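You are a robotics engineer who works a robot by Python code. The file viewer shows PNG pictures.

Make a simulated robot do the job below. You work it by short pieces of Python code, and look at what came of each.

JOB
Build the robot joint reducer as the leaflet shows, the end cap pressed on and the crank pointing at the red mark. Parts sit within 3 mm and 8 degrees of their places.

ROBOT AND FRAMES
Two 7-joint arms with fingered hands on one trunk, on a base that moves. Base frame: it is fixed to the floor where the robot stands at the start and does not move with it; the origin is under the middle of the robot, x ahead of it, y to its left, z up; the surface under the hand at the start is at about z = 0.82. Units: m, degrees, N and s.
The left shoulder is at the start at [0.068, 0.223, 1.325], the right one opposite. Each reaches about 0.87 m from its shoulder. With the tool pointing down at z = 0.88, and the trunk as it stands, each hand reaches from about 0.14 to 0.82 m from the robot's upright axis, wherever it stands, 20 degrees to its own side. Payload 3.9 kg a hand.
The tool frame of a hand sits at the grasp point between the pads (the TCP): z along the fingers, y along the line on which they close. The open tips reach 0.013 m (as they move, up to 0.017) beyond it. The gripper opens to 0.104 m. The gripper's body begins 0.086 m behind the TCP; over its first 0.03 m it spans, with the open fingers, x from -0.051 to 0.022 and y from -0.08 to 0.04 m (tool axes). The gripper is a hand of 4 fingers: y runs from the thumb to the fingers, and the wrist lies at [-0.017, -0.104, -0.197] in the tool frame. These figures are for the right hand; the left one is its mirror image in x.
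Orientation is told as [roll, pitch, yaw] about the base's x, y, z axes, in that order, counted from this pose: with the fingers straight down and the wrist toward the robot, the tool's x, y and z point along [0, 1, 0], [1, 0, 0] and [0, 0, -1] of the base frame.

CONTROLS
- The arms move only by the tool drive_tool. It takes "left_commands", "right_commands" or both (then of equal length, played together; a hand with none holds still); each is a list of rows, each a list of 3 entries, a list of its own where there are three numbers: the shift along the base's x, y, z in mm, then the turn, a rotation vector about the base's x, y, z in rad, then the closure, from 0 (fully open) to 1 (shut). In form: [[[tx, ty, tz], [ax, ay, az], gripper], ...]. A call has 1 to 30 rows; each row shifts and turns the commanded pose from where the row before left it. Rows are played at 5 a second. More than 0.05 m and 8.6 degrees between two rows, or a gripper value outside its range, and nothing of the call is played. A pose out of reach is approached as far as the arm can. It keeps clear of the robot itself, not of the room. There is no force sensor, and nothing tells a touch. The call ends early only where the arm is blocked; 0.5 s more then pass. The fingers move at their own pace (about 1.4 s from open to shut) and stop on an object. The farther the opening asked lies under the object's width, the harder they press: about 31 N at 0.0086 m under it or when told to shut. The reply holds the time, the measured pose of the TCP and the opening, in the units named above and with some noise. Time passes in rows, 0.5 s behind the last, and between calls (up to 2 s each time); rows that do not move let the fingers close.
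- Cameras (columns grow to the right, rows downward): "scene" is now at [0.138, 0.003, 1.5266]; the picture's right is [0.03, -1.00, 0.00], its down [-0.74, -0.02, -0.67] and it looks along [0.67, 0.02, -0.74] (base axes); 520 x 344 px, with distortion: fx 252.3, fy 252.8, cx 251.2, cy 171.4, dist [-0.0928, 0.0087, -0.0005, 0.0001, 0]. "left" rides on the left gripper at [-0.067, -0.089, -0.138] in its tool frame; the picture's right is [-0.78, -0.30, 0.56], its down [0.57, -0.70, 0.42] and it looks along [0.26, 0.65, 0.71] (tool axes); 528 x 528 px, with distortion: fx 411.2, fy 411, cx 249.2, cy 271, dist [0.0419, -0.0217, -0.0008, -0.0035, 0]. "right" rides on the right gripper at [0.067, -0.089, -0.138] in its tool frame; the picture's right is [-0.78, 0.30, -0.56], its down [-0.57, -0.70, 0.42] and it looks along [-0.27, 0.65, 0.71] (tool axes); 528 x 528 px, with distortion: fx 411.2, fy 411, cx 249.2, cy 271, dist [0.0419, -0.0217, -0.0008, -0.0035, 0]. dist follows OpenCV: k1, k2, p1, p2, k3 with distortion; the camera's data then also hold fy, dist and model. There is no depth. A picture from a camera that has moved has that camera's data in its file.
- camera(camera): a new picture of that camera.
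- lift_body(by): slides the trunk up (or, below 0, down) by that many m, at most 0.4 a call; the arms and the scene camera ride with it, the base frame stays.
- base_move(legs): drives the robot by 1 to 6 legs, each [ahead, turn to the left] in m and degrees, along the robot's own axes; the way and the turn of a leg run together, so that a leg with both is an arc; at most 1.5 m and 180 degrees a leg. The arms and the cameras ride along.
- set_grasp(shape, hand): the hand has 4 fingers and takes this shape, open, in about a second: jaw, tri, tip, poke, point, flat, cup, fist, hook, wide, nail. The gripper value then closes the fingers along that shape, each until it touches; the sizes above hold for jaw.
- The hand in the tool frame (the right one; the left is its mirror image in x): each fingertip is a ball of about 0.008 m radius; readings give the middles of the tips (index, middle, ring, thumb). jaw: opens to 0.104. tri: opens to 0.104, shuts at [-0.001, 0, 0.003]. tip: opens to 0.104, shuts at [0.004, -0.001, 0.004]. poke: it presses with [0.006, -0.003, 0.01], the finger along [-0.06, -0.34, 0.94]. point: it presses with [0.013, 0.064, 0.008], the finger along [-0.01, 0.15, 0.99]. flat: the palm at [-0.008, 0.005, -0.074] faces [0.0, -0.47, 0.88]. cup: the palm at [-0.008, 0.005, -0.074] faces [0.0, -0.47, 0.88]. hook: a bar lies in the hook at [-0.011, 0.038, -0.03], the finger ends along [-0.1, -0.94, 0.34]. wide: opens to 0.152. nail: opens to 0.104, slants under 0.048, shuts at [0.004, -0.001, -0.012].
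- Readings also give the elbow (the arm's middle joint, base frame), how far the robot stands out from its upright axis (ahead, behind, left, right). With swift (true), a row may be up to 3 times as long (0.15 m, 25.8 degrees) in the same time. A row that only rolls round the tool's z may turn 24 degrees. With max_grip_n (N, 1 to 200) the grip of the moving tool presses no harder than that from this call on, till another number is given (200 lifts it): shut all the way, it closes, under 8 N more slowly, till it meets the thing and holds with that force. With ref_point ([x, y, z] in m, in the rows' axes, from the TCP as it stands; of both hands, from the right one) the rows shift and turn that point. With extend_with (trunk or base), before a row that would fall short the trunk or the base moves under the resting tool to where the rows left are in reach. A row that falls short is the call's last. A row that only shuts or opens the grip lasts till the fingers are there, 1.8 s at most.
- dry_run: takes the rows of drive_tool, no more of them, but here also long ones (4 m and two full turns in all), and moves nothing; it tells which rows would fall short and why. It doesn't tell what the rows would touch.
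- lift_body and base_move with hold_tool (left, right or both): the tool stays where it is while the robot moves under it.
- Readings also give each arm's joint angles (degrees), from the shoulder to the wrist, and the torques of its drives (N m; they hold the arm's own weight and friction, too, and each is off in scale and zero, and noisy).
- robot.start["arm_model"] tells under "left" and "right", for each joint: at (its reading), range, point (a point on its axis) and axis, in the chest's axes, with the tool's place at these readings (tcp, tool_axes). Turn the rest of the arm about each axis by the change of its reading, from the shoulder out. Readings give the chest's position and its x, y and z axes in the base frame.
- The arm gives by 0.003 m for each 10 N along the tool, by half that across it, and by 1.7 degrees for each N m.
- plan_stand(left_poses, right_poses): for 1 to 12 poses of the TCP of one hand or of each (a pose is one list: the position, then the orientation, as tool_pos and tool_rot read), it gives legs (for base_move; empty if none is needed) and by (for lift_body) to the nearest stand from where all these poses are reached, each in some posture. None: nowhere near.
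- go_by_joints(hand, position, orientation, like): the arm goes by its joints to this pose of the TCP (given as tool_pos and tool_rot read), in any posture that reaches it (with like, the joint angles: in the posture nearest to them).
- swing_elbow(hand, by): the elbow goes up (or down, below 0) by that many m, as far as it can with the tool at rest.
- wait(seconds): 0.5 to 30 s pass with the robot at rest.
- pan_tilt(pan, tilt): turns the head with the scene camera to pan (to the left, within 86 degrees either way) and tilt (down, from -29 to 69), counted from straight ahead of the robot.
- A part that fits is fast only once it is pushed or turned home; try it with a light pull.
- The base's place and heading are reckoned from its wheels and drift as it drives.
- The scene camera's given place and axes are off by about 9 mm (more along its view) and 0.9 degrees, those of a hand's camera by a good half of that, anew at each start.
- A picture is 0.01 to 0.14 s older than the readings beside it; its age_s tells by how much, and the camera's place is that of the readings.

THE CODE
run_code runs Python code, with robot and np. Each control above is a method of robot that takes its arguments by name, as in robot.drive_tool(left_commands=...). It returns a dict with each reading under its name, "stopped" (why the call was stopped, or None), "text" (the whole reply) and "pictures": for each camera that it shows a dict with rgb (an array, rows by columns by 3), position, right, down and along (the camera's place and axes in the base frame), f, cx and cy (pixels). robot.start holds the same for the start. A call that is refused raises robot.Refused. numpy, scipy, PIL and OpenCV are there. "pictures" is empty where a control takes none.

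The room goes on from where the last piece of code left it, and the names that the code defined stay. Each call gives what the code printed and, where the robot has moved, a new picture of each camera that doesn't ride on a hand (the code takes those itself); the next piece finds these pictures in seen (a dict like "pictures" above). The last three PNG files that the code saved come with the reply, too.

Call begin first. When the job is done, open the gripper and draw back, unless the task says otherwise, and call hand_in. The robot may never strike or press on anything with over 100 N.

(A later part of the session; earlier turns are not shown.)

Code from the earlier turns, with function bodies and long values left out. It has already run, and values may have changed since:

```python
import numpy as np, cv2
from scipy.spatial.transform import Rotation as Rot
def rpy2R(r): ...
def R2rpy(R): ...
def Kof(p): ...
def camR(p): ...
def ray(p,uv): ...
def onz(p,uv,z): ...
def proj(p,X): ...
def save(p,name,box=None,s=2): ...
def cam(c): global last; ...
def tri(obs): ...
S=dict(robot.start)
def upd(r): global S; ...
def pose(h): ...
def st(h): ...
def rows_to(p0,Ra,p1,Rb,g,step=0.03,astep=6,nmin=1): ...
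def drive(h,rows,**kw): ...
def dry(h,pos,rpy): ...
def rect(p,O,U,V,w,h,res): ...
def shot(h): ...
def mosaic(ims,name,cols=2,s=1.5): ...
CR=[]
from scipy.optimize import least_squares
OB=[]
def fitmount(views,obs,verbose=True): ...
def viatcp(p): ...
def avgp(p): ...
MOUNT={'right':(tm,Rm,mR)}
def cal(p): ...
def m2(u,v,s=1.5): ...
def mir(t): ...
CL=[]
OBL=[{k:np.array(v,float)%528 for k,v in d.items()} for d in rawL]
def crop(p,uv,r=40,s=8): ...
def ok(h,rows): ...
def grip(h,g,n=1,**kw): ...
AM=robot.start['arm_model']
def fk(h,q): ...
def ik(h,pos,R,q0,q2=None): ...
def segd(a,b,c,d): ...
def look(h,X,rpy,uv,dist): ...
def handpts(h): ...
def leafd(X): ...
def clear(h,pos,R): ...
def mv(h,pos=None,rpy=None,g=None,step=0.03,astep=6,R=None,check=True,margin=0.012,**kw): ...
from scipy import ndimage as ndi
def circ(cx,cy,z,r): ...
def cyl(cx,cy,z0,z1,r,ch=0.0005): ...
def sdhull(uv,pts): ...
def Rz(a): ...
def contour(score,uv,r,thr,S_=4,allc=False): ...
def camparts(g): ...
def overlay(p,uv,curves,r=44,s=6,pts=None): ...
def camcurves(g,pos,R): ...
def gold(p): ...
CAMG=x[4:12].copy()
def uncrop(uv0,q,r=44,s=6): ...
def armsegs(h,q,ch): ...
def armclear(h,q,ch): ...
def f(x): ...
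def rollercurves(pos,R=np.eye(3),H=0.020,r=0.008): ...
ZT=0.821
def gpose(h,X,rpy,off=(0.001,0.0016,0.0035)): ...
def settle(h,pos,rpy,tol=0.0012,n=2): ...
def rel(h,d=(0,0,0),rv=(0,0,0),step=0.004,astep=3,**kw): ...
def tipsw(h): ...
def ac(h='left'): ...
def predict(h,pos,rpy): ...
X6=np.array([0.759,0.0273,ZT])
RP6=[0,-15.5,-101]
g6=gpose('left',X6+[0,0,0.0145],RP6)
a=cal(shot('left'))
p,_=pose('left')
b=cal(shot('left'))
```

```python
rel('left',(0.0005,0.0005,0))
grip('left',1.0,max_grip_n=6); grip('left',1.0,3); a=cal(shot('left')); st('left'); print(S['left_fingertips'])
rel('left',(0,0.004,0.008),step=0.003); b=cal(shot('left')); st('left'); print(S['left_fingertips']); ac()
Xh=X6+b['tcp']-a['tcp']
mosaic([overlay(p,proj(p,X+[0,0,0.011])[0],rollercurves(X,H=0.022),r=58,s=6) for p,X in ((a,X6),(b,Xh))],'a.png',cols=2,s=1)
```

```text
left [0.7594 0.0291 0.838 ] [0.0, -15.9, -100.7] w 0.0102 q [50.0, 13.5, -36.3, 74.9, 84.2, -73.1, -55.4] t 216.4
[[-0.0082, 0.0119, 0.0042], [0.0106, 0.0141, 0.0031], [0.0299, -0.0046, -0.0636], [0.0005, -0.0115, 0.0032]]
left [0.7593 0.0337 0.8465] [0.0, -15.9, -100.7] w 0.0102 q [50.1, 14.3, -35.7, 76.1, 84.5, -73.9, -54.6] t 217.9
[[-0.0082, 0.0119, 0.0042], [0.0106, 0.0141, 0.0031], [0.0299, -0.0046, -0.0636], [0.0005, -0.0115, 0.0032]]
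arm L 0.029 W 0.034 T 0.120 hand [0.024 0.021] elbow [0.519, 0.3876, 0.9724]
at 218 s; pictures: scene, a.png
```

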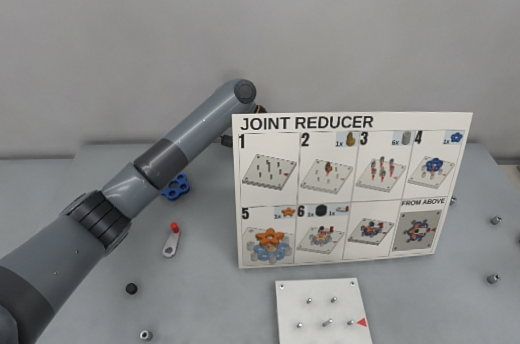

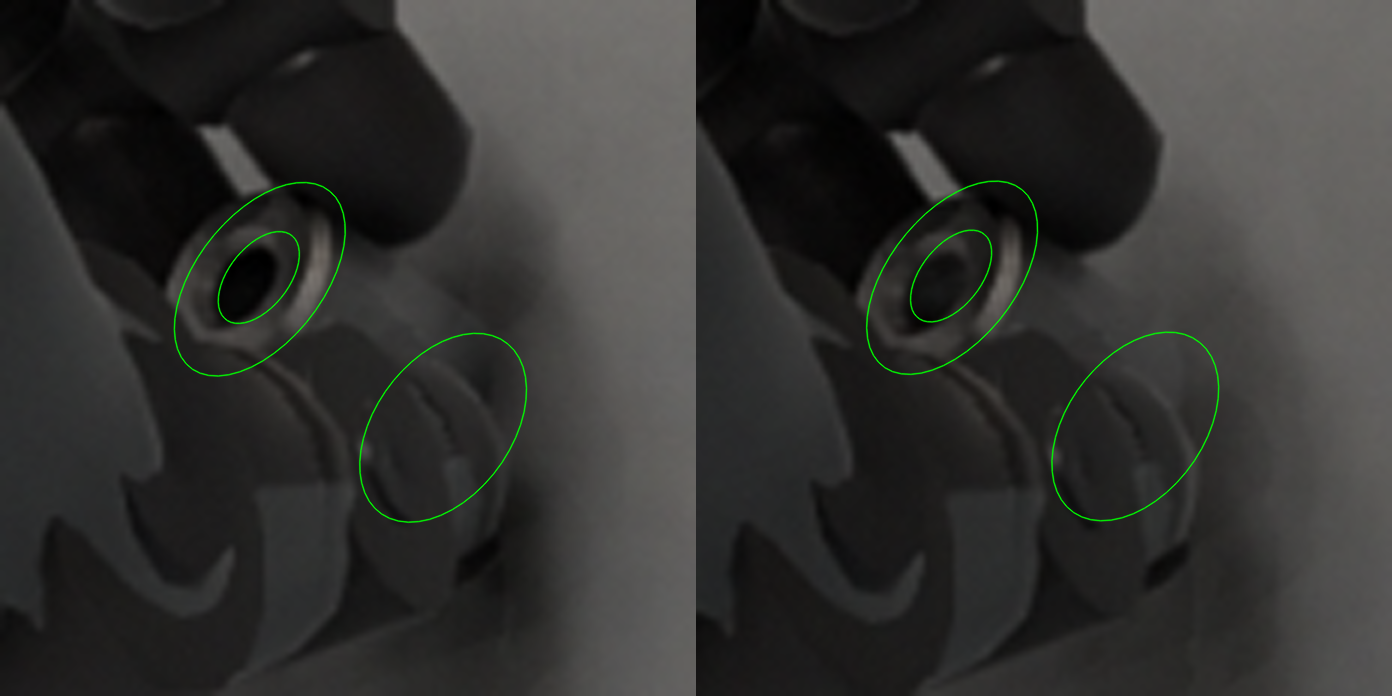

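```python
mv('left',[0.757,0.10,0.868],RP6,step=0.012); ac()
mv('left',[0.75,0.27,0.90],RP6,step=0.02); ac()
mv('left',[0.60,0.44,0.90],[0,-13,-60],step=0.02,astep=4); ac(); print(S['left_fingertips'])
mv('left',[0.60,0.44,0.85],[0,-13,-60],step=0.01); settle('left',np.array([0.60,0.44,0.85]),[0,-13,-60]); st('left')
a=cal(shot('left')); Xh=a['tcp']+a['R']@(b['R'].T@(Xh-b['tcp']))
save(overlay(a,proj(a,Xh+[0,0,0.011])[0],rollercurves(Xh,H=0.022),r=58,s=6),'a.png',s=1); print(Xh)
```

```text
arm L 0.057 W 0.036 T 0.126 hand [0.028 0.017] elbow [0.5075, 0.4319, 0.9696]
arm L 0.197 W 0.041 T 0.145 hand [0.033 0.103] elbow [0.4698, 0.5169, 0.9782]
arm L 0.347 W 0.296 T 0.138 hand [0.206 0.205] elbow [0.2036, 0.5999, 0.9706]
[[-0.0082, 0.0119, 0.0042], [0.0107, 0.0128, 0.0032], [0.0299, -0.0046, -0.0636], [-0.0006, -0.0129, 0.0026]]
left [0.5998 0.4395 0.8489] [0.0, -13.2, -60.2] w 0.0091 q [-22.0, 48.1, 18.5, 131.5, 91.0, -72.0, -45.1] t 228.6
[0.60026585 0.43836818 0.83163206]
at 229 s; pictures: scene, a.png
```

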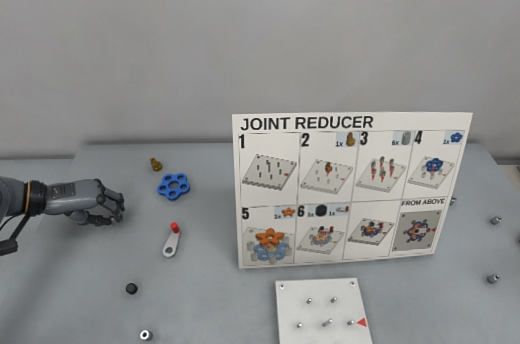

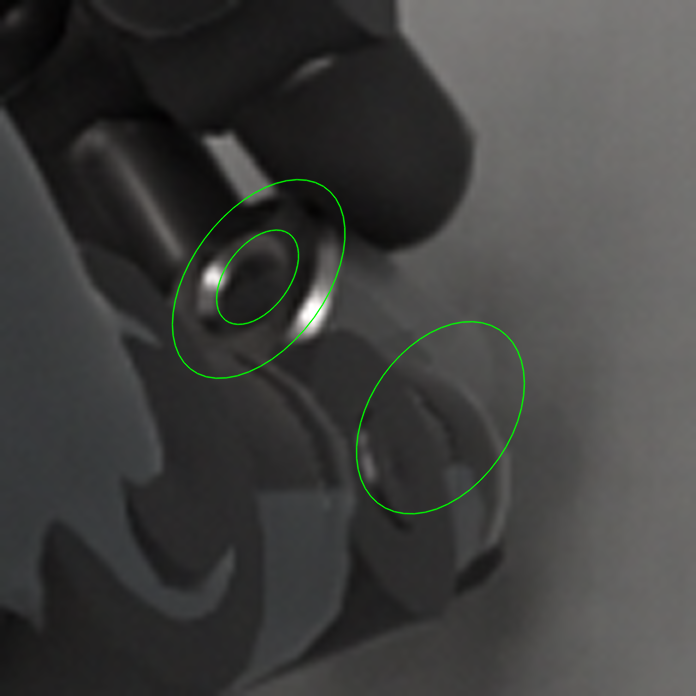

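```python
mv('left',[0.60,0.44,0.845],[0,-15,-60],step=0.003); upd(robot.wait(seconds=0.5)); p,_=pose('left')
rel('left',(0,0,0.8385-p[2]),step=0.002); a=cal(shot('left')); st('left')
grip('left',0.72); grip('left',0.72,2); b=cal(shot('left')); st('left')
rel('left',(0,0,0.04),step=0.006); c=cal(shot('left'))
X6=np.array([0.6003,0.4384,ZT])
mosaic([overlay(p,proj(p,X6+[0,0,0.011])[0],rollercurves(X6,H=0.022),r=58,s=4) for p in (a,b,c)],'a.png',cols=3,s=1)
```

```text
left [0.5994 0.4403 0.8389] [-0.3, -15.2, -59.7] w 0.0091 q [-22.7, 46.5, 18.3, 130.3, 91.7, -71.1, -47.5] t 231.9
left [0.5994 0.4403 0.839 ] [-0.3, -15.2, -59.8] w 0.0286 q [-22.7, 46.5, 18.3, 130.3, 91.7, -71.2, -47.5] t 234.5
at 237 s; pictures: scene, a.png
```

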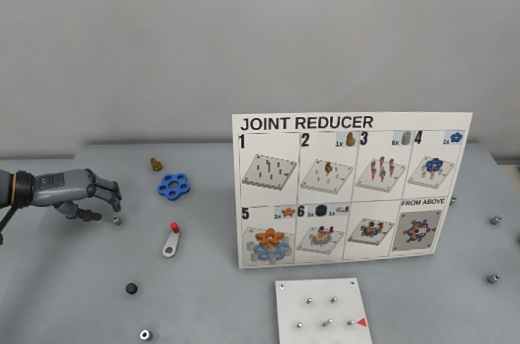

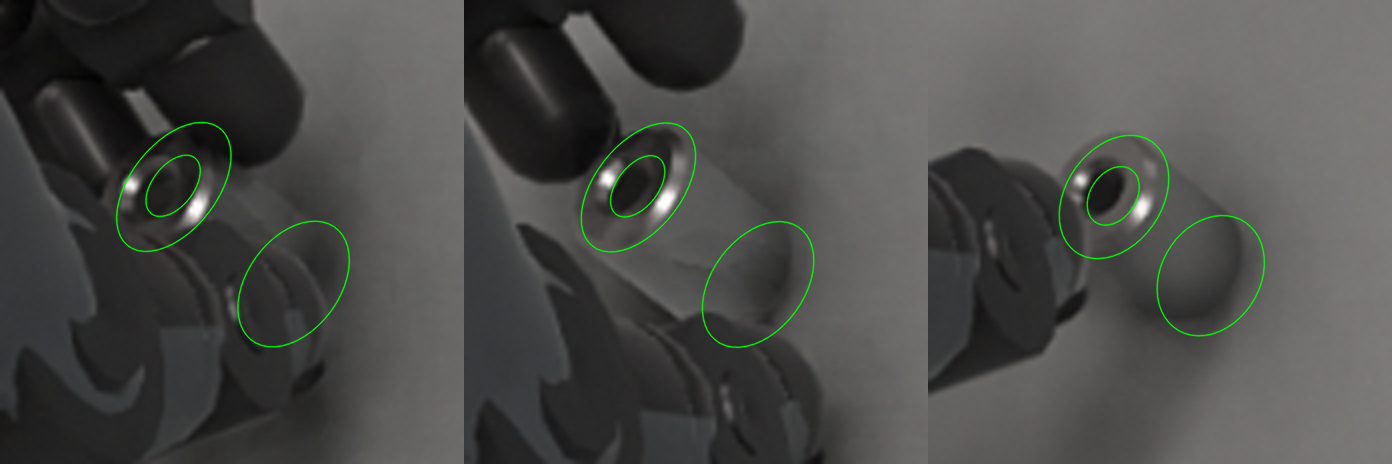

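```python
upd(robot.lift_body(by=0.09))
XC=np.array([0.7652,0.3852,ZT]); rp=[0,0,0]
gc=gpose('left',XC+[0,0,0.0205],rp)
mv('left',gc+[0,0.02,0.07],rp,g=0.66); a=cal(shot('left'))
mv('left',gc+[0,0,0.035],rp,step=0.01); settle('left',gc+[0,0,0.035],rp); b=cal(shot('left')); st('left')
mosaic([overlay(p,proj(p,XC+[0,0,0.02])[0],camcurves(CAMG,XC,Rz(-34.5)),r=66,s=5) for p in (a,b)],'a.png',cols=2,s=1)
```

```text
left [0.7622 0.3827 0.8807] [0.2, 0.4, -0.1] w 0.0345 q [10.4, 37.3, -23.3, 113.1, 17.9, -73.6, 36.5] t 245.5
at 245 s; pictures: scene, a.png
```

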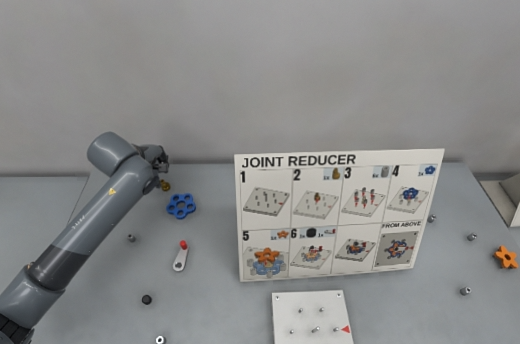

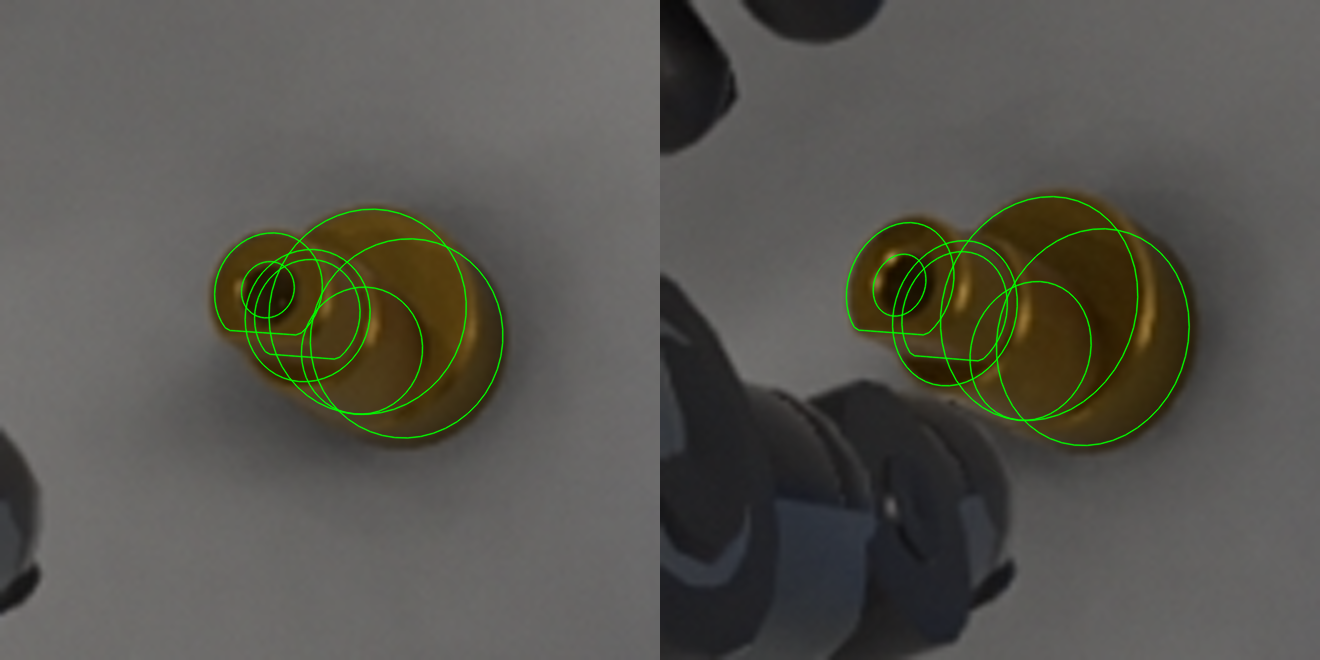

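```python
p,_=pose('left'); rel('left',gc-p+[0,0,0.0005],step=0.007); a=cal(shot('left')); st('left'); print(gc)
grip('left',1.0,max_grip_n=7); grip('left',1.0,3); b=cal(shot('left')); st('left'); print(S['left_fingertips'])
rel('left',(0,0,0.03),step=0.005); c=cal(shot('left')); st('left'); print(S['left_fingertips'])
mosaic([overlay(p,proj(p,X+[0,0,0.02])[0],camcurves(CAMG,X,Rz(-34.5)),r=52,s=5) for p,X in ((a,XC),(b,XC),(c,XC+c['tcp']-b['tcp']))],'a.png',cols=3,s=1)
```

```text
left [0.7647 0.386  0.8451] [0.2, 0.4, -0.1] w 0.0345 q [9.0, 36.0, -24.9, 108.8, 15.6, -68.4, 36.4] t 247.4
[0.7636 0.3842 0.845 ]
left [0.7642 0.3856 0.8471] [0.2, 0.3, -0.1] w 0.0019 q [9.0, 36.0, -24.9, 108.8, 15.6, -68.4, 36.4] t 250.3
[[-0.0076, 0.0103, 0.0046], [0.0109, 0.0113, 0.0033], [0.03, -0.0064, -0.0631], [0.001, -0.0137, 0.0043]]
left [0.7659 0.3844 0.8756] [0.2, 0.4, -0.1] w 0.0049 q [10.4, 36.9, -23.3, 111.9, 17.7, -72.7, 36.1] t 252.3
[[-0.0076, 0.0103, 0.0046], [0.0112, 0.0109, 0.003], [0.0305, -0.0055, -0.0641], [0.0005, -0.0147, 0.0033]]
at 252 s; pictures: scene, a.png
```

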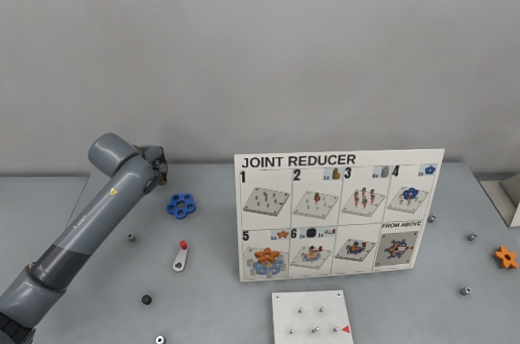

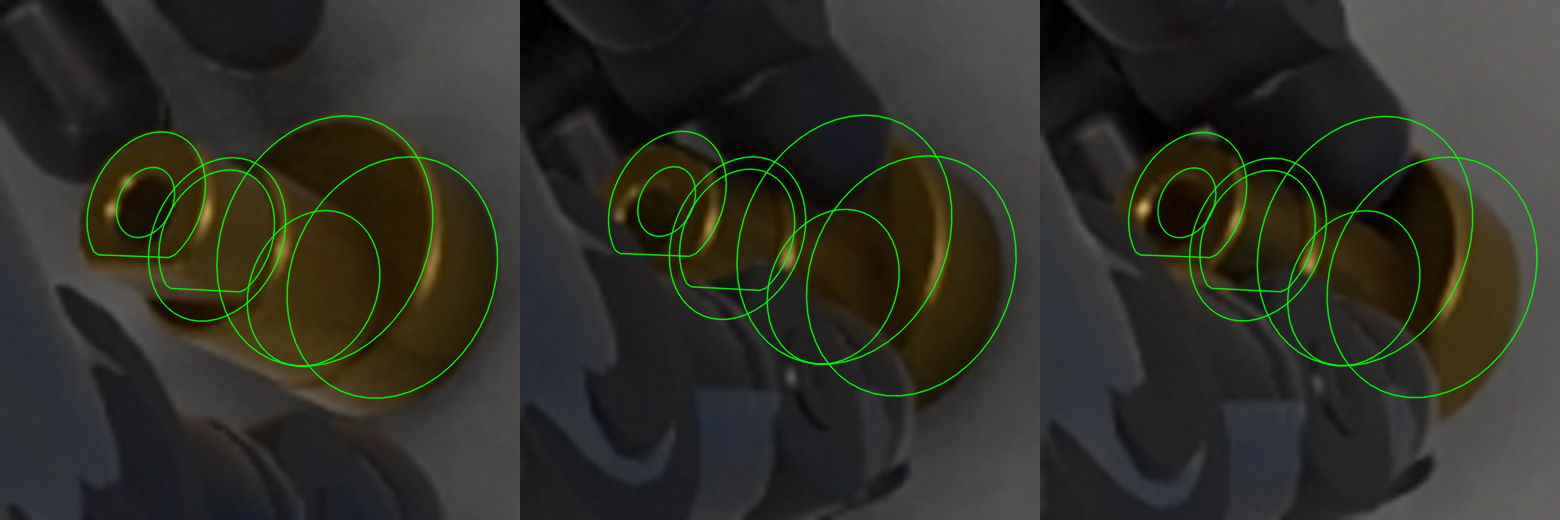

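```python
mv('left',[0.74,0.45,0.97],[0,0,-15],step=0.02); mv('left',[0.68,0.52,1.08],[0,0,-30],step=0.02)
upd(robot.lift_body(by=0.1)); st('left'); st('right'); print(S['left_elbow'],S['right_elbow'],S['chest position'])
r=upd(robot.base_move(legs=[[-0.125,0],[0,65],[-0.155,0],[0,-65]])); print(S['robot x, y, heading'],S['chest position']); st('left'); st('right'); print(S['left_fingertips'])
```

```text
left [0.6814 0.5207 1.1811] [-0.2, -0.1, -29.9] w 0.005 q [3.1, 58.4, 21.7, 124.3, 76.9, -89.6, -4.2] t 257.7
right [ 0.4703 -0.3771  1.2181] [0.2, 0.0, 50.1] w 0.0305 q [-40.9, 61.4, 70.9, 115.0, 117.1, -102.0, -48.0] t 257.7
[0.3063, 0.6193, 1.1857] [0.1341, -0.3302, 1.2528] [0.1948, 0.1472, 1.3248]
[0.0074, 0.014, 0.8] [0.0099, 0.0121, 1.3259]
left [0.489  0.393  1.1817] [-0.1, 0.0, -28.8] w 0.0037 q [3.2, 58.4, 21.7, 124.4, 76.9, -89.6, -4.0] t 266.1
right [ 0.2918 -0.5085  1.2177] [0.2, -0.1, 51.2] w 0.0305 q [-40.8, 61.3, 70.9, 115.0, 117.1, -102.1, -48.0] t 266.1
[[-0.007, 0.0086, 0.006], [0.0115, 0.0111, 0.0033], [0.0305, -0.0055, -0.0641], [0.0006, -0.0137, 0.0032]]
at 266 s; pictures: scene
```

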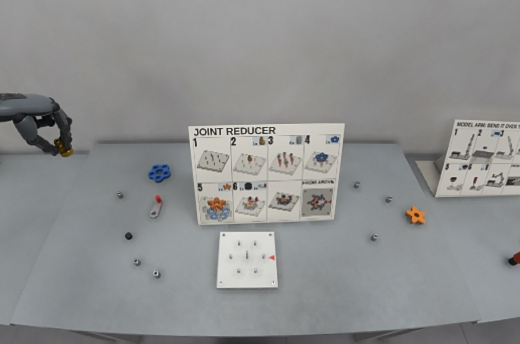

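```python
PC=np.array([0.4045,0.0100,0.836]); PYAW=1.1
def P2W(x,PC_=None,yaw=None): return np.array(x)@Rz(PYAW if yaw is None else yaw).T+(PC if PC_ is None else PC_)
FE=dict(SFL=(0.068,0.068,0.001),SFR=(0.068,-0.068,0.001),SNR=(-0.068,-0.068,0.001),SNL=(-0.068,0.068,0.001),T=(0,-0.0705,0))
def findfeat(p,k,X,rng=0.004):
    res=0.0002; h=rng+ (0.012 if k=='T' else 0.005)
    uv=proj(p,X)[0]
    if not(10<uv[0]<518 and 10<uv[1]<518) or (X-p['position'])@p['along']<0.05: return None
    O=np.array(X)+[-h,-h,0]; a=rect(p,O,[1,0,0],[0,1,0],2*h,2*h,res).astype('f4')
    if k=='T':
        sc=(a[...,0]-(a[...,1]+a[...,2])/2)/(a[...,0]+20)
        m=sc>0.33; lab,n=ndi.label(m)
        if n==0: return None
        sz=ndi.sum(m,lab,range(1,n+1)); m=lab==1+np.argmax(sz); area=sz.max()*res*res*1e6
        if not 95<area<150: return None
        v,u=ndi.center_of_mass(m); q=area
    else:
        g=a.mean(2); d=ndi.gaussian_filter(g,0.001/res)-ndi.gaussian_filter(g,0.002/res)
        n=g.shape[0]; yy,xx=np.mgrid[:n,:n]; c=h/res; d2=np.where(np.hypot(xx-c,yy-c)<rng/res,d,1e3)
        v,u=np.unravel_index(np.argmin(d2),d.shape); q=d[v,u]
        rr=np.hypot(xx-u,yy-v)*res; ring=g[(rr>0.0058)&(rr<0.0075)]
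        if q>-8 or np.percentile(ring,10)<115 or np.hypot(u-c,v-c)>rng/res-1.5: return None
        w=np.clip(q*0.7-d,0,None)*(rr<0.002); v,u=ndi.center_of_mass(w)
    return proj(p,O+[u*res,v*res,0])[0],q
def feats(p,rng=0.004):
    o={}
    for k,x in FE.items():
        r=findfeat(p,k,P2W(x),rng)
        if r is not None: o[k]=r[0]
    return o
AR=[feats(cal(p)) for p in CR]; AL=[feats(cal(p)) for p in CL]
for o,m in zip(AR+AL,OB+OBL): print({k:((v-m[k]).round(1).tolist() if k in m else '-') for k,v in o.items()})
for k in FE:
    for vs,os_ in((CR,AR),(CL,AL)):
        ob=[(cal(p),o[k]) for p,o in zip(vs,os_) if k in o]
        if len(ob)>2: X,e=tri(ob); print(k,((X-PC)@Rz(PYAW)*1000).round(2),e)
```

```text
{'SFL': [0.6, -1.3], 'SFR': [1.3, -0.9], 'SNR': [0.2, -0.4], 'T': '-'}
{'SFL': [0.9, -1.0], 'SFR': [0.7, -0.7], 'SNR': [1.2, -0.9], 'T': '-'}
{'SFL': [1.1, -1.0], 'SFR': [0.7, -0.6], 'T': '-'}
{'SFL': [1.1, -1.4], 'SFR': [0.4, -0.7], 'SNL': [0.5, -1.1], 'T': '-'}
{'SFL': [0.3, -0.8], 'SFR': [0.6, -0.2], 'SNR': [-0.5, -0.2], 'T': '-'}
{'SFL': [1.8, -0.5], 'SFR': [0.4, -0.1], 'SNR': [0.7, 0.2], 'T': '-'}
{'SFL': [0.0, -0.8], 'SNR': [0.3, 0.0], 'SNL': [-0.2, -0.6], 'T': '-'}
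{'SFL': [-0.3, -0.9], 'SFR': [0.6, -0.6], 'SNR': [0.5, -0.9], 'T': '-'}
{'SFL': [0.7, -2.4], 'SFR': [0.8, -1.1], 'SNR': [1.0, -0.7], 'T': '-'}
{'SFL': [0.1, -0.5], 'SFR': [0.5, 0.2], 'SNR': [0.1, 0.1], 'T': '-'}
{'SFL': [-0.1, -0.2], 'SFR': [0.2, -0.5], 'SNR': [-0.2, -0.0], 'SNL': [-0.4, -0.7], 'T': '-'}
{'SFL': [-0.3, -0.0], 'SFR': [-0.5, -0.7], 'SNR': [-0.4, -0.6], 'SNL': [-0.6, -0.6], 'T': '-'}
{'SFL': [-1.4, -0.2], 'SFR': [-0.9, -1.6], 'SNR': [-0.9, -1.5], 'T': '-'}
{'SFL': [-1.1, -0.1], 'SFR': [-0.3, -0.6], 'SNR': [-0.3, -0.8], 'SNL': [0.1, -0.6], 'T': '-'}
{'SFL': [-1.3, -0.1], 'SFR': [-0.8, -0.6], 'SNR': [-0.6, -1.9], 'SNL': [-0.7, -0.2], 'T': '-'}
{'SFL': [-1.3, -0.7], 'SFR': [-1.1, -0.7], 'SNL': [-1.4, -0.4], 'T': '-'}
{'SFR': [-1.1, 0.1], 'SNR': [-0.5, -0.4], 'SNL': [-0.8, -0.1], 'T': '-'}
{'SFR': [-0.1, -1.0], 'SNR': [0.2, -0.7], 'SNL': [-0.9, -0.0], 'T': '-'}
{'SFL': [-0.7, -0.8], 'SFR': [-0.2, -0.5], 'SNL': [-0.7, -1.3], 'T': '-'}
{'SFL': [-1.7, -0.4], 'SFR': [-0.3, -0.6], 'T': '-'}
{'SFR': [-0.7, -1.3], 'SNL': [-0.9, -0.3], 'T': '-'}
{'SFL': [-0.9, -0.9], 'SFR': [0.3, -0.9], 'SNR': [0.0, -0.9], 'SNL': [-0.2, -0.6], 'T': '-'}
SFL [67.67 67.87  2.77] [0.4, 1.2, 0.2, 0.4, 0.1, 0.5, 0.3, 0.6, 0.6, 0.4, 0.1]
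SFL [68.57 67.57  3.3 ] [0.4, 0.2, 0.8, 0.7, 0.1, 0.6, 0.4, 0.6]
SFR [ 67.64 -67.75   2.38] [0.3, 1.5, 0.3, 0.3, 0.5, 0.4, 0.6, 0.7, 0.4, 0.1]
SFR [ 68.3  -67.8    3.73] [0.7, 0.4, 0.7, 0.7, 0.2, 0.5, 0.5, 0.8, 0.3, 0.7, 0.2]
SNR [-67.93 -67.71   1.41] [0.4, 1.4, 0.4, 0.4, 0.1, 0.5, 0.6, 0.7, 0.4]
SNR [-67.04 -67.65   3.15] [0.4, 0.4, 0.7, 0.8, 0.3, 0.2, 0.4]
SNL [-67.81  68.12   2.4 ] [0.2, 0.2, 0.3]
SNL [-66.8   67.87   2.92] [0.1, 0.8, 0.7, 0.1, 0.2, 0.4, 0.7, 0.8, 0.7]
T [ -0.14 -69.7    0.56] [0.2, 1.5, 0.3, 0.3, 0.3, 0.4, 0.2, 0.5, 0.7, 0.5, 0.4]
T [  0.6  -69.65   1.97] [0.5, 0.6, 0.7, 0.7, 0.2, 0.4, 0.3, 0.7, 0.1, 0.6, 0.3]
at 266 s; pictures: none, as the robot has not moved
```

```python
def pert(p,m):
    Rc=camR(p); q=dict(p); q['position']=p['position']+Rc@m[:3]; q['right'],q['down'],q['along']=(Rc@Rot.from_rotvec(m[3:6]).as_matrix()).T; return q
cR=[cal(p) for p in CR]; cL=[cal(p) for p in CL]
def f(x):
    r=[]
    F={k:np.array(v,float) for k,v in FE.items()}
    for k in F:
        if k!='T': F[k][2]=x[16]
    F['T'][1]=x[17]
    for vs,os_,m in((cR,AR,x[:6]),(cL,AL,x[6:12])):
        for p,o in zip(vs,os_):
            r.append((proj(pert(p,m),P2W([F[k] for k in o],x[12:15],x[15]*100))-np.array(list(o.values()))).ravel())
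    return np.concatenate(r+[x[:12]/0.01])
s=least_squares(f,np.r_[np.zeros(12),PC,0.011,0.001,-0.0697],x_scale=0.001,loss='soft_l1'); x=s.x
print((x*1000).round(2),np.sqrt(np.mean(s.fun**2)))
for h,m in(('right',x[:6]),('left',x[6:12])):
    MOUNT[h]=(MOUNT[h][0],MOUNT[h][1],MOUNT[h][2]+m)
PC=x[12:15].copy(); PYAW=x[15]*100
FE={k:(v[0],v[1],x[16]) if k!='T' else (0,x[17],0) for k,v in FE.items()}
PC0,PYAW0=PC.copy(),PYAW
for k in ['C','P0','P1','P2','P3','P4','P5']:
    X,e=tri([(cal(p),o[k]) for p,o in zip(CR+CL,OB+OBL) if k in o]); print(k,((X-PC)@Rz(PYAW)*1000).round(2))
for rpy,uv,d in (([0,0,70],(150,230),0.30),([0,-15,80],(170,220),0.30)):
    t=look('right',PC+[0,0,0.04],rpy,uv,d); print(t.round(3),clear('right',t,rpy2R(rpy)))
```

```text
[  0.35   0.18  -0.61  -0.06   0.37   0.97  -0.07  -0.1   -0.7   -1.92   1.95   1.62 404.68  10.04 836.86   9.47   1.51 -70.03] 0.597386332862775
C [-0.3  -0.15 45.22]
P0 [ -0.11 -45.18  17.73]
P1 [ 38.98 -22.61  17.55]
P2 [39.   22.56 17.57]
P3 [-0.1  44.88 17.58]
P4 [-39.06  22.34  17.82]
P5 [-39.03 -22.59  17.88]
[ 0.424 -0.112  0.978] (0.3866700816185888, 0.11690742353112643)
[ 0.432 -0.135  0.935] (0.3900780841786716, 0.10721098986742293)
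at 266 s; pictures: none, as the robot has not moved
```

```python
def hullpts(h,pos,R):
    P=handpts(h); X=pos+P[:,:3]@R.T; rr=P[:,3]
    i,j=np.triu_indices(len(P),1); out=[np.c_[X,rr]]
    for t in(0.25,0.5,0.75): out.append(np.c_[X[i]*t+X[j]*(1-t),rr[i]*t+rr[j]*(1-t)])
    return np.concatenate(out)
def hh(pl,rl,pr,rr):
    A=hullpts('left',np.array(pl),rpy2R(rl));B=hullpts('right',np.array(pr),rpy2R(rr))
    return round(float((np.linalg.norm(A[:,None,:3]-B[None,:,:3],axis=2)-A[:,None,3]-B[None,:,3]).min()),3)
def register(views,rng=0.004,setit=True):
    global PC,PYAW
    obs=[feats(p,rng) for p in views]
    def f(x): return np.concatenate([(proj(p,P2W([FE[k] for k in o],[x[0],x[1],PC0[2]],x[2]*100))-np.array(list(o.values()))).ravel() for p,o in zip(views,obs) if o])
    s=least_squares(f,[PC[0],PC[1],PYAW/100],x_scale=0.001,loss='soft_l1')
    print('reg',[list(o) for o in obs],s.x[:2].round(4),round(s.x[2]*100,2),'rms',np.sqrt(np.mean(s.fun**2)).round(2))
    if setit: PC=np.array([s.x[0],s.x[1],PC0[2]]); PYAW=s.x[2]*100
def platecurves():
    c=[P2W(circ(0,0,0.045,0.0025)),P2W(circ(0,0,0,0.0025))]
    for i in range(6):
        x=PIN(i); c+=[P2W(circ(x[0],x[1],0.018,0.0025)),P2W(circ(x[0],x[1],0,0.0025))]
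    return c+[P2W(circ(*v,0.002)) for v in FE.values()]
def PIN(i): a=np.radians(-90+60*i); return np.array([0.045*np.cos(a),0.045*np.sin(a),0])
ro=[0,-15,80]; to=look('right',PC+[0,0,0.04],ro,(130,230),0.335); print(to,clear('right',to,rpy2R(ro)),hh(PC+[0,0,0.07],[0,0,-54],to,ro))
mv('right',[0.40,-0.30,1.05],[0,-5,70]); mv('right',to,ro); a=cal(shot('right')); st('right')
register([a],0.012,True); register([a])
save(overlay(a,(264,264),platecurves(),r=264,s=2),'a.png',s=1)
```

```text
[ 0.44804069 -0.15305938  0.9741403 ] (0.37450257368073603, 0.1170297329839677) 0.046
right [ 0.4487 -0.1512  0.9743] [0.1, -15.1, 79.8] w 0.0305 q [0.1, 55.9, -14.9, 121.6, 93.2, -61.1, -53.3] t 271.0
reg [['SFL', 'SFR', 'SNL', 'T']] [0.4055 0.0163] 1.61 rms 0.24
reg [['SFL', 'SFR', 'SNL', 'T']] [0.4055 0.0163] 1.6 rms 0.24
at 271 s; pictures: scene, a.png
```

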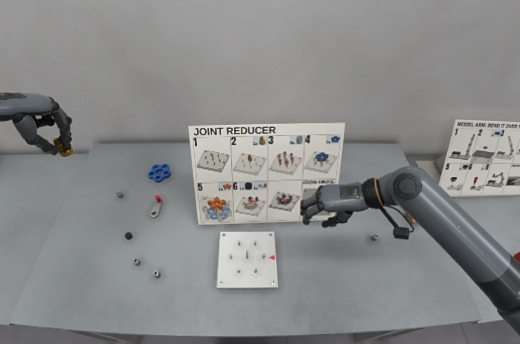

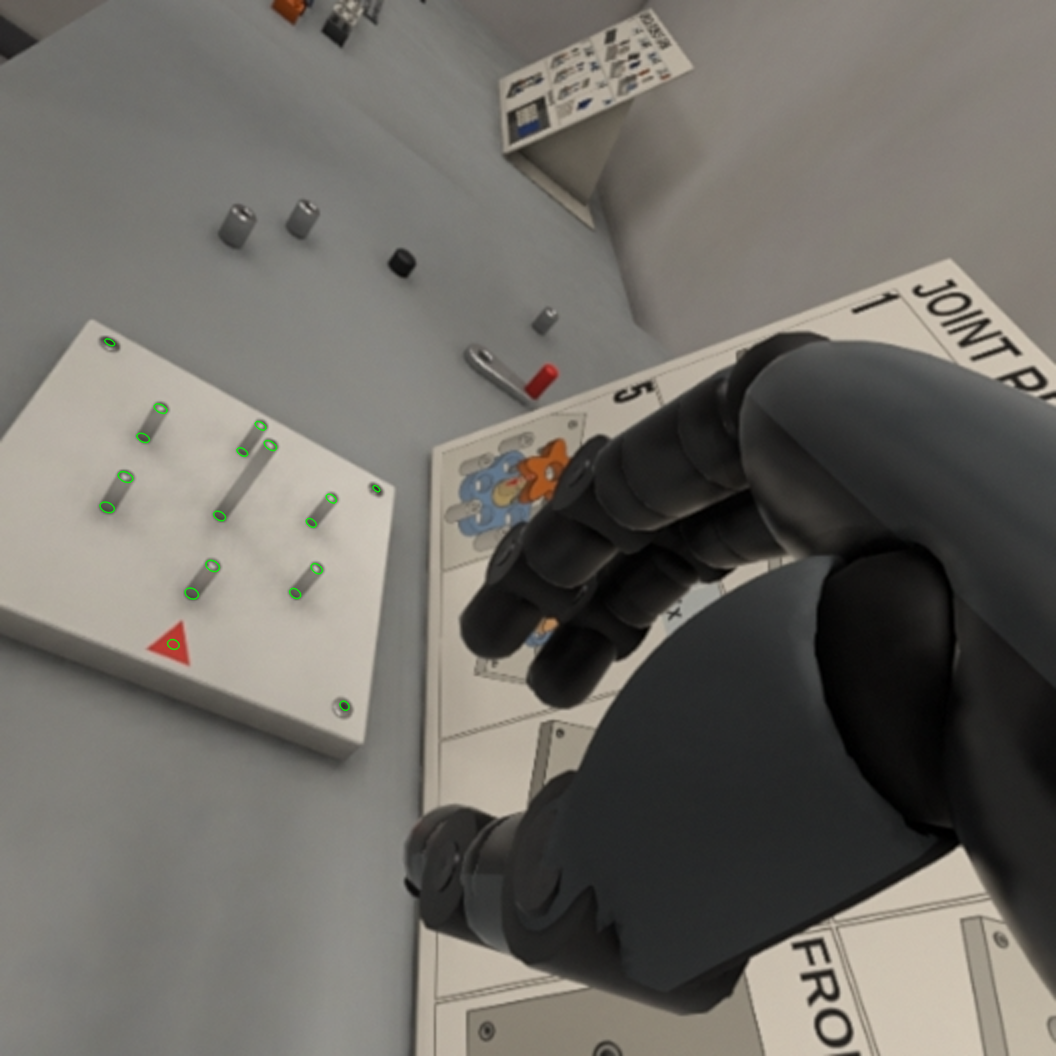

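```python
OFF=np.array([0.001,0.006,0])
def pnp(p,rng=0.004,verbose=True):
    o=feats(p,rng)
    if not o: 
        print('no feats',p['name']); return p
    X=P2W([FE[k] for k in o]); uv=np.array(list(o.values()))
    f=lambda m: np.r_[(proj(pert(p,m),X)-uv).ravel()/0.3,m[:3]/0.001,m[3:]/0.003]
    s=least_squares(f,np.zeros(6),x_scale=0.001,loss='soft_l1',f_scale=2)
    q=pert(p,s.x)
    if verbose: print(p['name'],list(o),'shift at pin px',(proj(q,PC+[0,0,0.03])-proj(p,PC+[0,0,0.03])).round(1)[0],'res',np.abs(s.fun[:-6]*0.3).max().round(2))
    return q
def both():
    upd(robot.wait(seconds=0.5)); out=[]
    for h in('left','right'):
        p=cam(h); p['tcp'],p['R']=pose(h); p['tips']=np.array(S[h+'_fingertips']); out.append(pnp(cal(p)))
    return out
rp=[0,0,-54]; t=gpose('left',PC+[0,0,0.045+0.010+0.0215],rp,(0.002,0,0.0035))
mv('left',[0.42,0.15,1.0],rp,step=0.025); mv('left',t+[0,0,0.02],rp,step=0.015); mv('left',t,rp,step=0.005); st('left')
L,R_=both()
Xg=PC+[0,0,0.055]
mosaic([L,R_]+[overlay(p,proj(p,Xg+[0,0,0.005])[0],camcurves(CAMG,Xg,Rz(-88.4))+platecurves(),r=66,s=4) for p in (L,R_)],'a.png',cols=2,s=1.4)
```

```text
left [0.4019 0.015  0.9159] [-0.2, -0.5, -53.7] w 0.004 q [3.8, 29.4, -49.9, 124.3, 19.1, -65.0, 4.8] t 278.0
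left ['SFL', 'SNR', 'T'] shift at pin px [ 1.2 -0.2] res 0.09
right ['SFL', 'SFR', 'SNL', 'T'] shift at pin px [-0.1  0. ] res 0.24
at 278 s; pictures: scene, a.png
```

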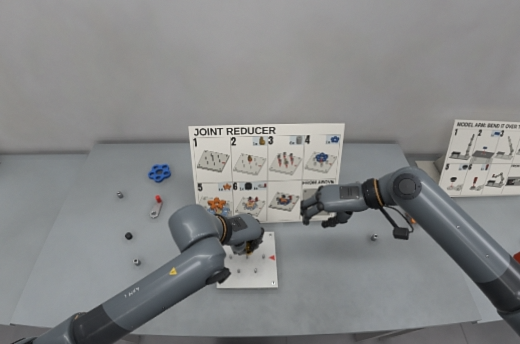

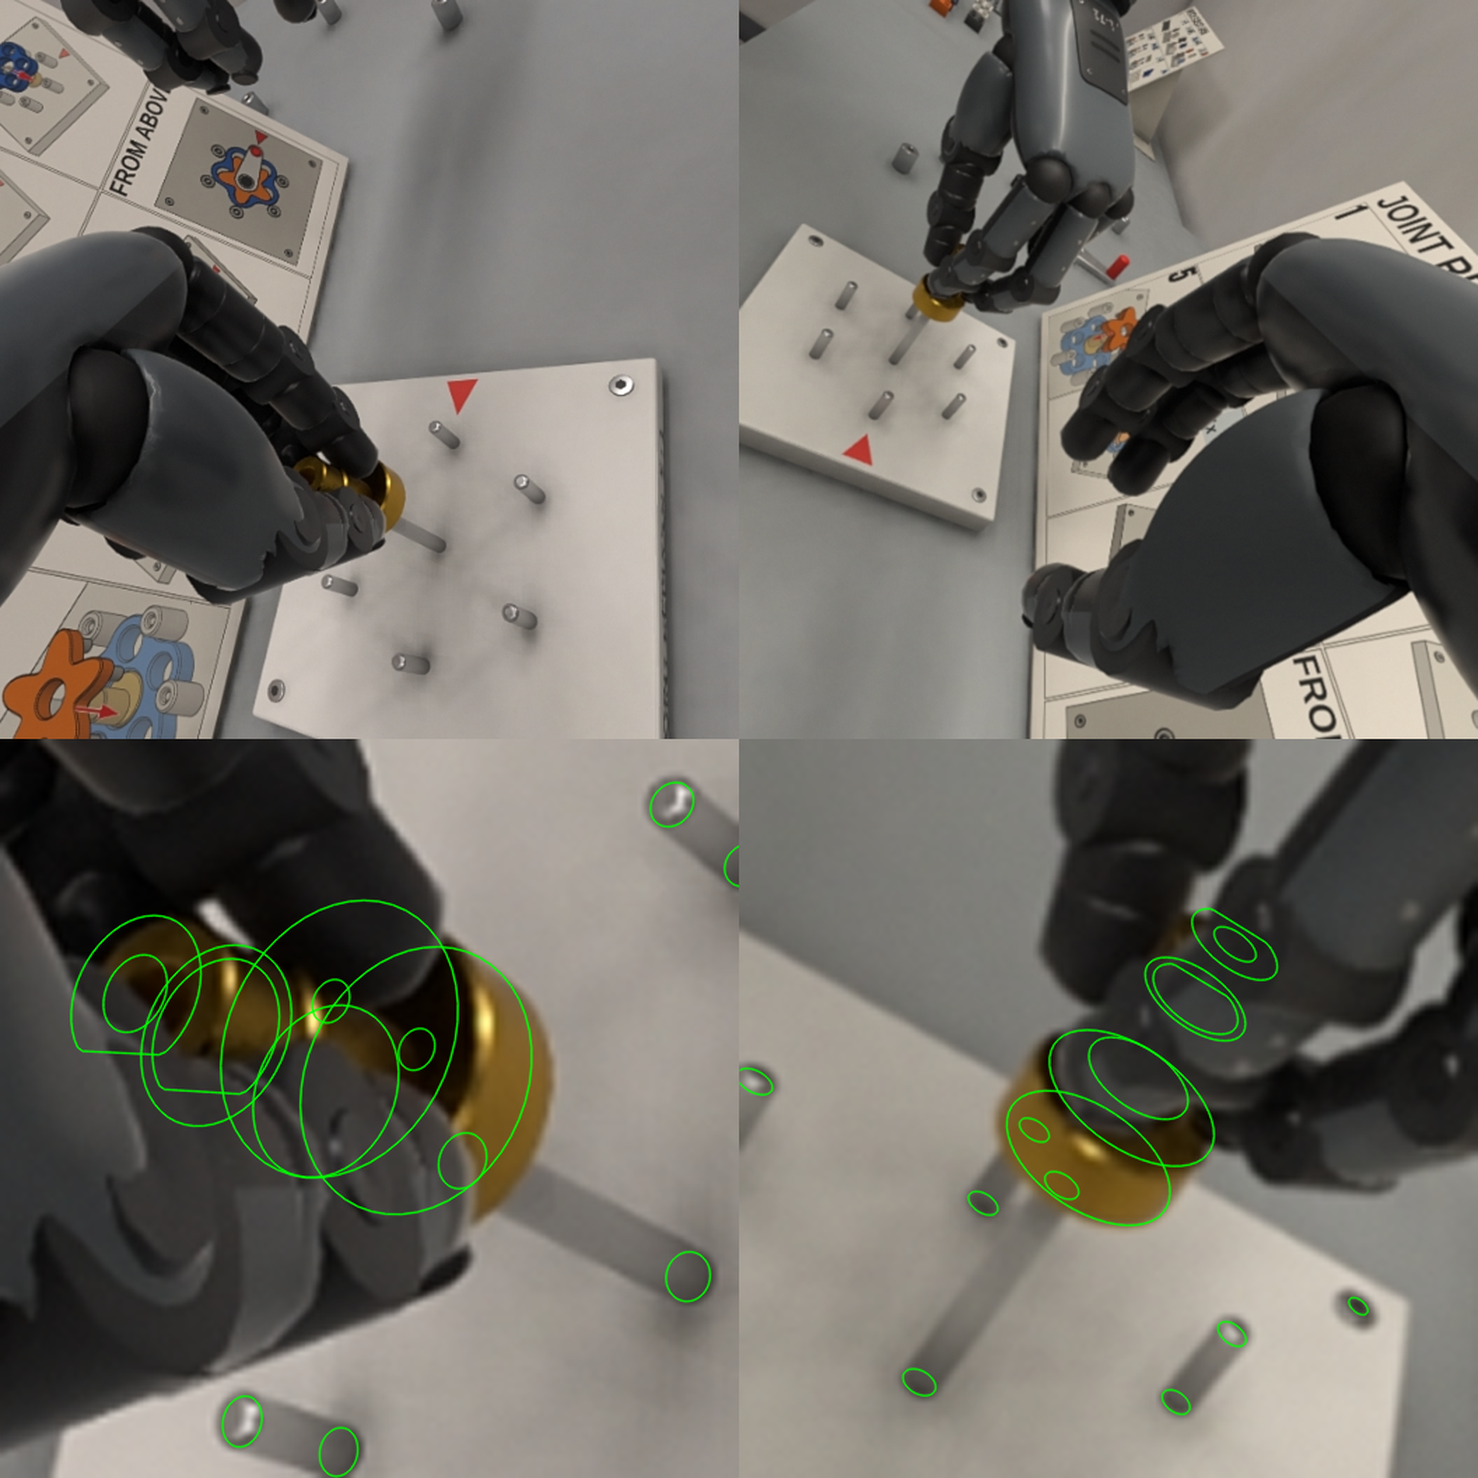

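```python
VW=[L,R_]
pl_,_=pose('left')
for ro,uv,d in (([0,-20,55],(130,230),0.32),([0,-20,30],(110,230),0.30)):
    to=look('right',PC+[0,0,0.06],ro,uv,d); print(to.round(3),clear('right',to,rpy2R(ro)),hh(pl_,[0,0,-54],to,ro))
    if hh(pl_,[0,0,-54],to,ro)>0.02:
        try:
            mv('right',to,ro); VW.append(pnp(cal(shot('right')))); st('right')
        except RuntimeError as e: print(e)
mosaic(VW[2:]+[overlay(p,proj(p,Xg+[0,0,0.015])[0],camcurves(CAMG,Xg,Rz(-88.4))+platecurves(),r=44,s=6) for p in VW[2:]],'a.png',cols=2,s=1.4)
```

```text
[ 0.378 -0.146  0.972] (0.436271446013772, 0.17212578503789883) 0.046
right ['SFR', 'T'] shift at pin px [-0.2  1.2] res 0.04
right [ 0.3784 -0.146   0.9732] [0.0, -19.8, 55.3] w 0.0305 q [-30.8, 53.2, -9.2, 141.9, 65.9, -38.6, -32.2] t 280.4
[ 0.336 -0.117  0.968] (0.47718802126629895, 0.19998019748981907) 0.039
right ['SFR', 'SNR', 'T'] shift at pin px [1.6 1.5] res 0.1
right [ 0.3364 -0.1204  0.9691] [0.0, -20.2, 29.7] w 0.0305 q [-43.8, 47.7, -31.1, 143.9, -14.0, -26.5, 29.0] t 282.5
at 282 s; pictures: scene, a.png
```

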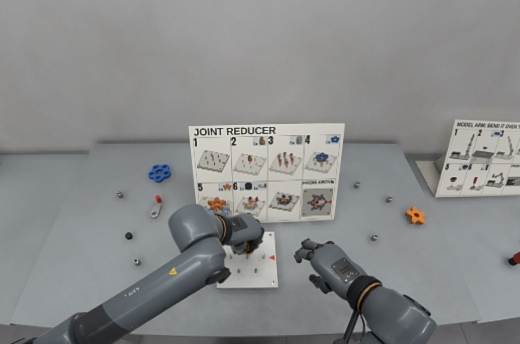

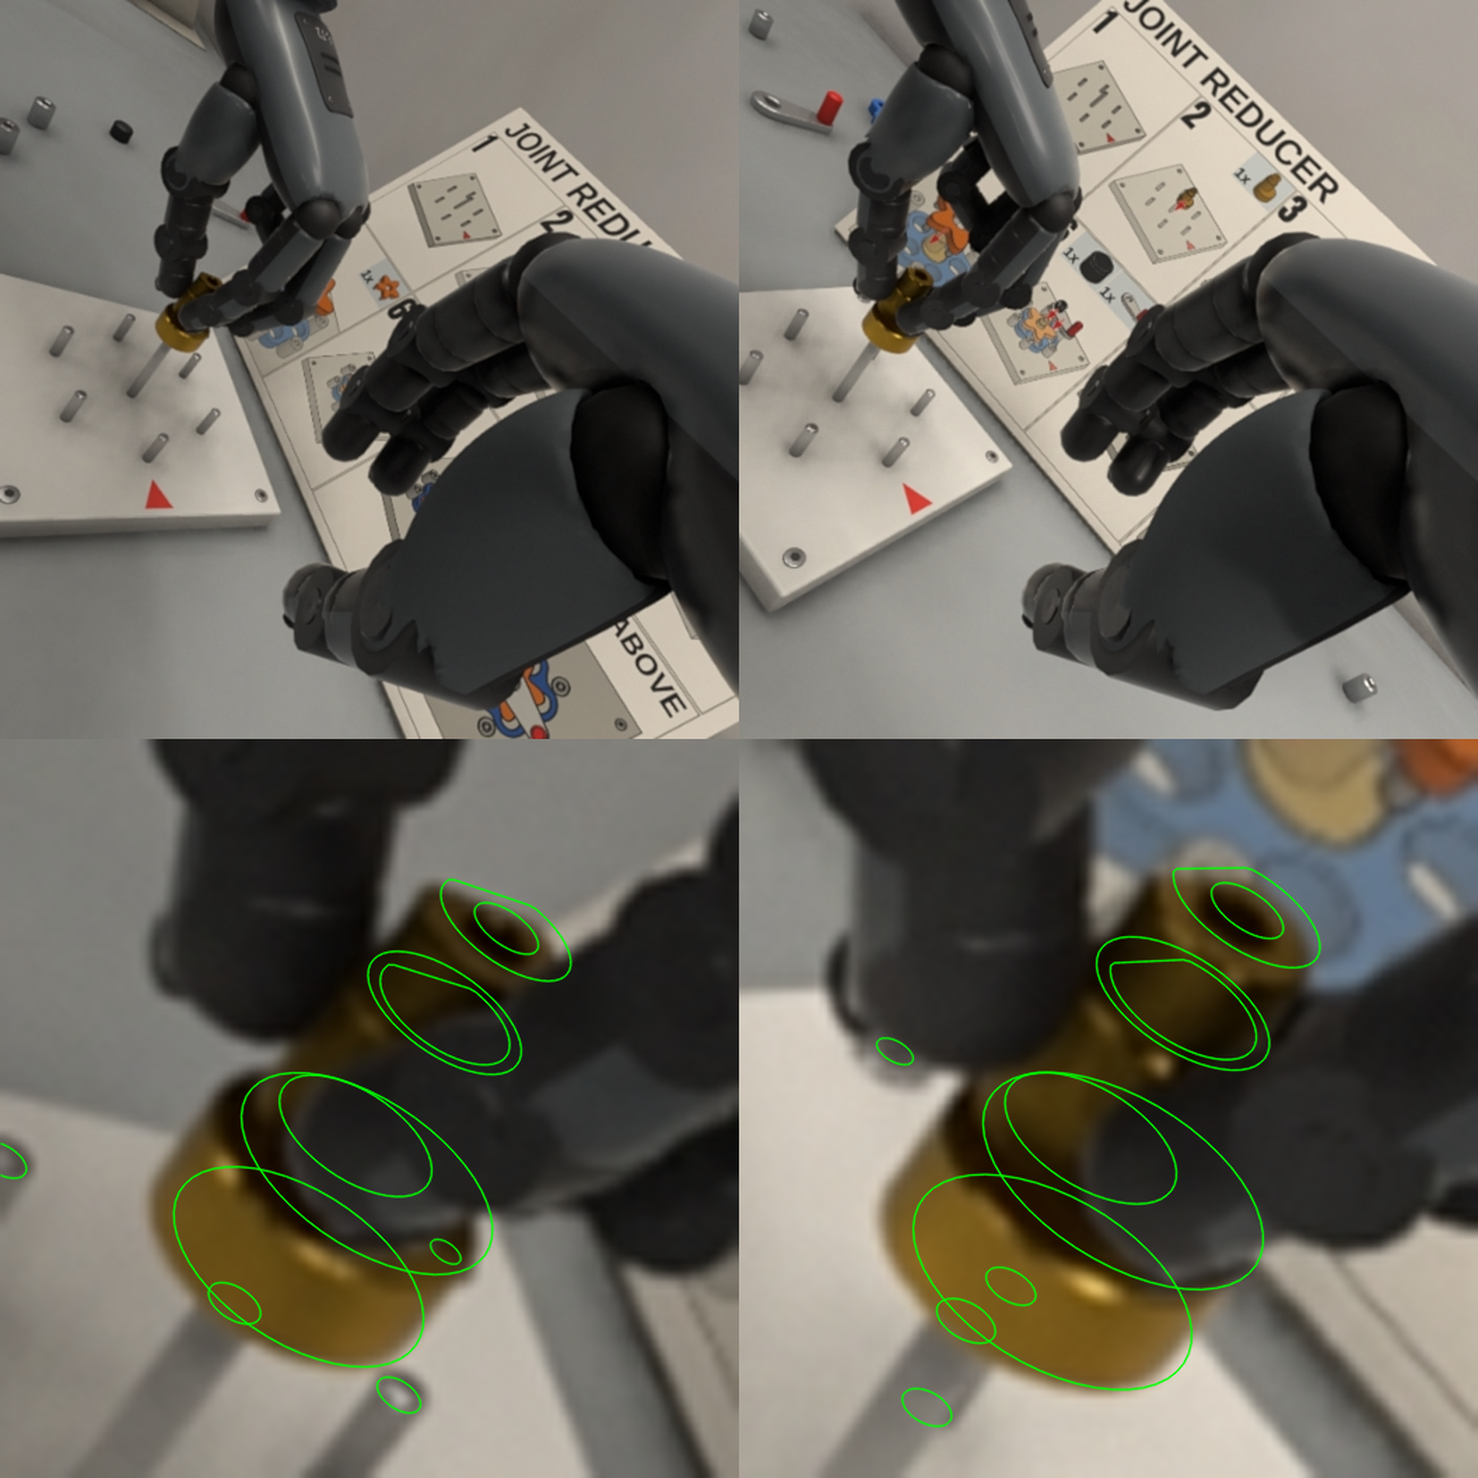

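```python
def cont_bright(p,score,uv,r,thr,minb=95):
    c=contour(score,uv,r,thr,allc=True)
    sm=ndi.gaussian_filter(score,1.0); gy,gx=np.gradient(sm)
    n=np.c_[ndi.map_coordinates(gx,c.T[::-1],order=1),ndi.map_coordinates(gy,c.T[::-1],order=1)]; n/=np.linalg.norm(n,axis=1,keepdims=True)+1e-9
    g=p['rgb'].astype(float).mean(2)
    out=ndi.map_coordinates(g,(c-2.5*n).T[::-1],order=1)
    return c[out>minb]
def un2(uv0,q,r,s,k): return (((np.array(q,float)+0.5)/k)%(2*r*s))/s-0.5+np.round(uv0)-r
CT=[cont_bright(p,gold(p),proj(p,Xg+[0,0,0.008])[0],34,27) for p in VW]
tops={0:un2(proj(VW[0],Xg+[0,0,0.005])[0],(153,997),66,4,1.4),2:un2(proj(VW[2],Xg+[0,0,0.015])[0],(497,934),44,6,1.4),3:un2(proj(VW[3],Xg+[0,0,0.015])[0],(1246,915),44,6,1.4)}
print(tri([(VW[i],u) for i,u in tops.items()]))
def Rof(x): return Rot.from_rotvec([x[0],x[1],0]).as_matrix()@Rz(np.degrees(x[2]))
def f(x):
    r=[]; R=Rof(x[3:6]*100); parts=[P@R.T+x[:3] for P in camparts(CAMG)]
    for p,c in zip(VW,CT): r.append(np.min([sdhull(proj(p,P),c) for P in parts],0))
    for i,u in tops.items(): r.append(2*(proj(VW[i],R@[0,0,CAMG[6]]+x[:3])[0]-u))
    return np.concatenate(r+[[(x[5]*100-np.radians(-88.4))/np.radians(3)]])
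s=least_squares(f,np.r_[Xg,0,0,np.radians(-88.4)/100],loss='cauchy',f_scale=0.7,x_scale=0.001); x=s.x
print(((x[:3]-PC)*1000).round(2),np.degrees(x[3:6]*100).round(1))
mosaic([overlay(p,proj(p,Xg+[0,0,0.015])[0],camcurves(CAMG,x[:3],Rof(x[3:6]*100)),r=55,s=6,pts=c) for p,c in zip(VW,CT)],'a.png',cols=2,s=1)
```

```text
(array([0.40492562, 0.01604257, 0.92862547]), [0.6, 0.1, 0.6])
[-0.31  2.14 53.68] [  3.5  -0.4 -88.7]
at 282 s; pictures: a.png
```

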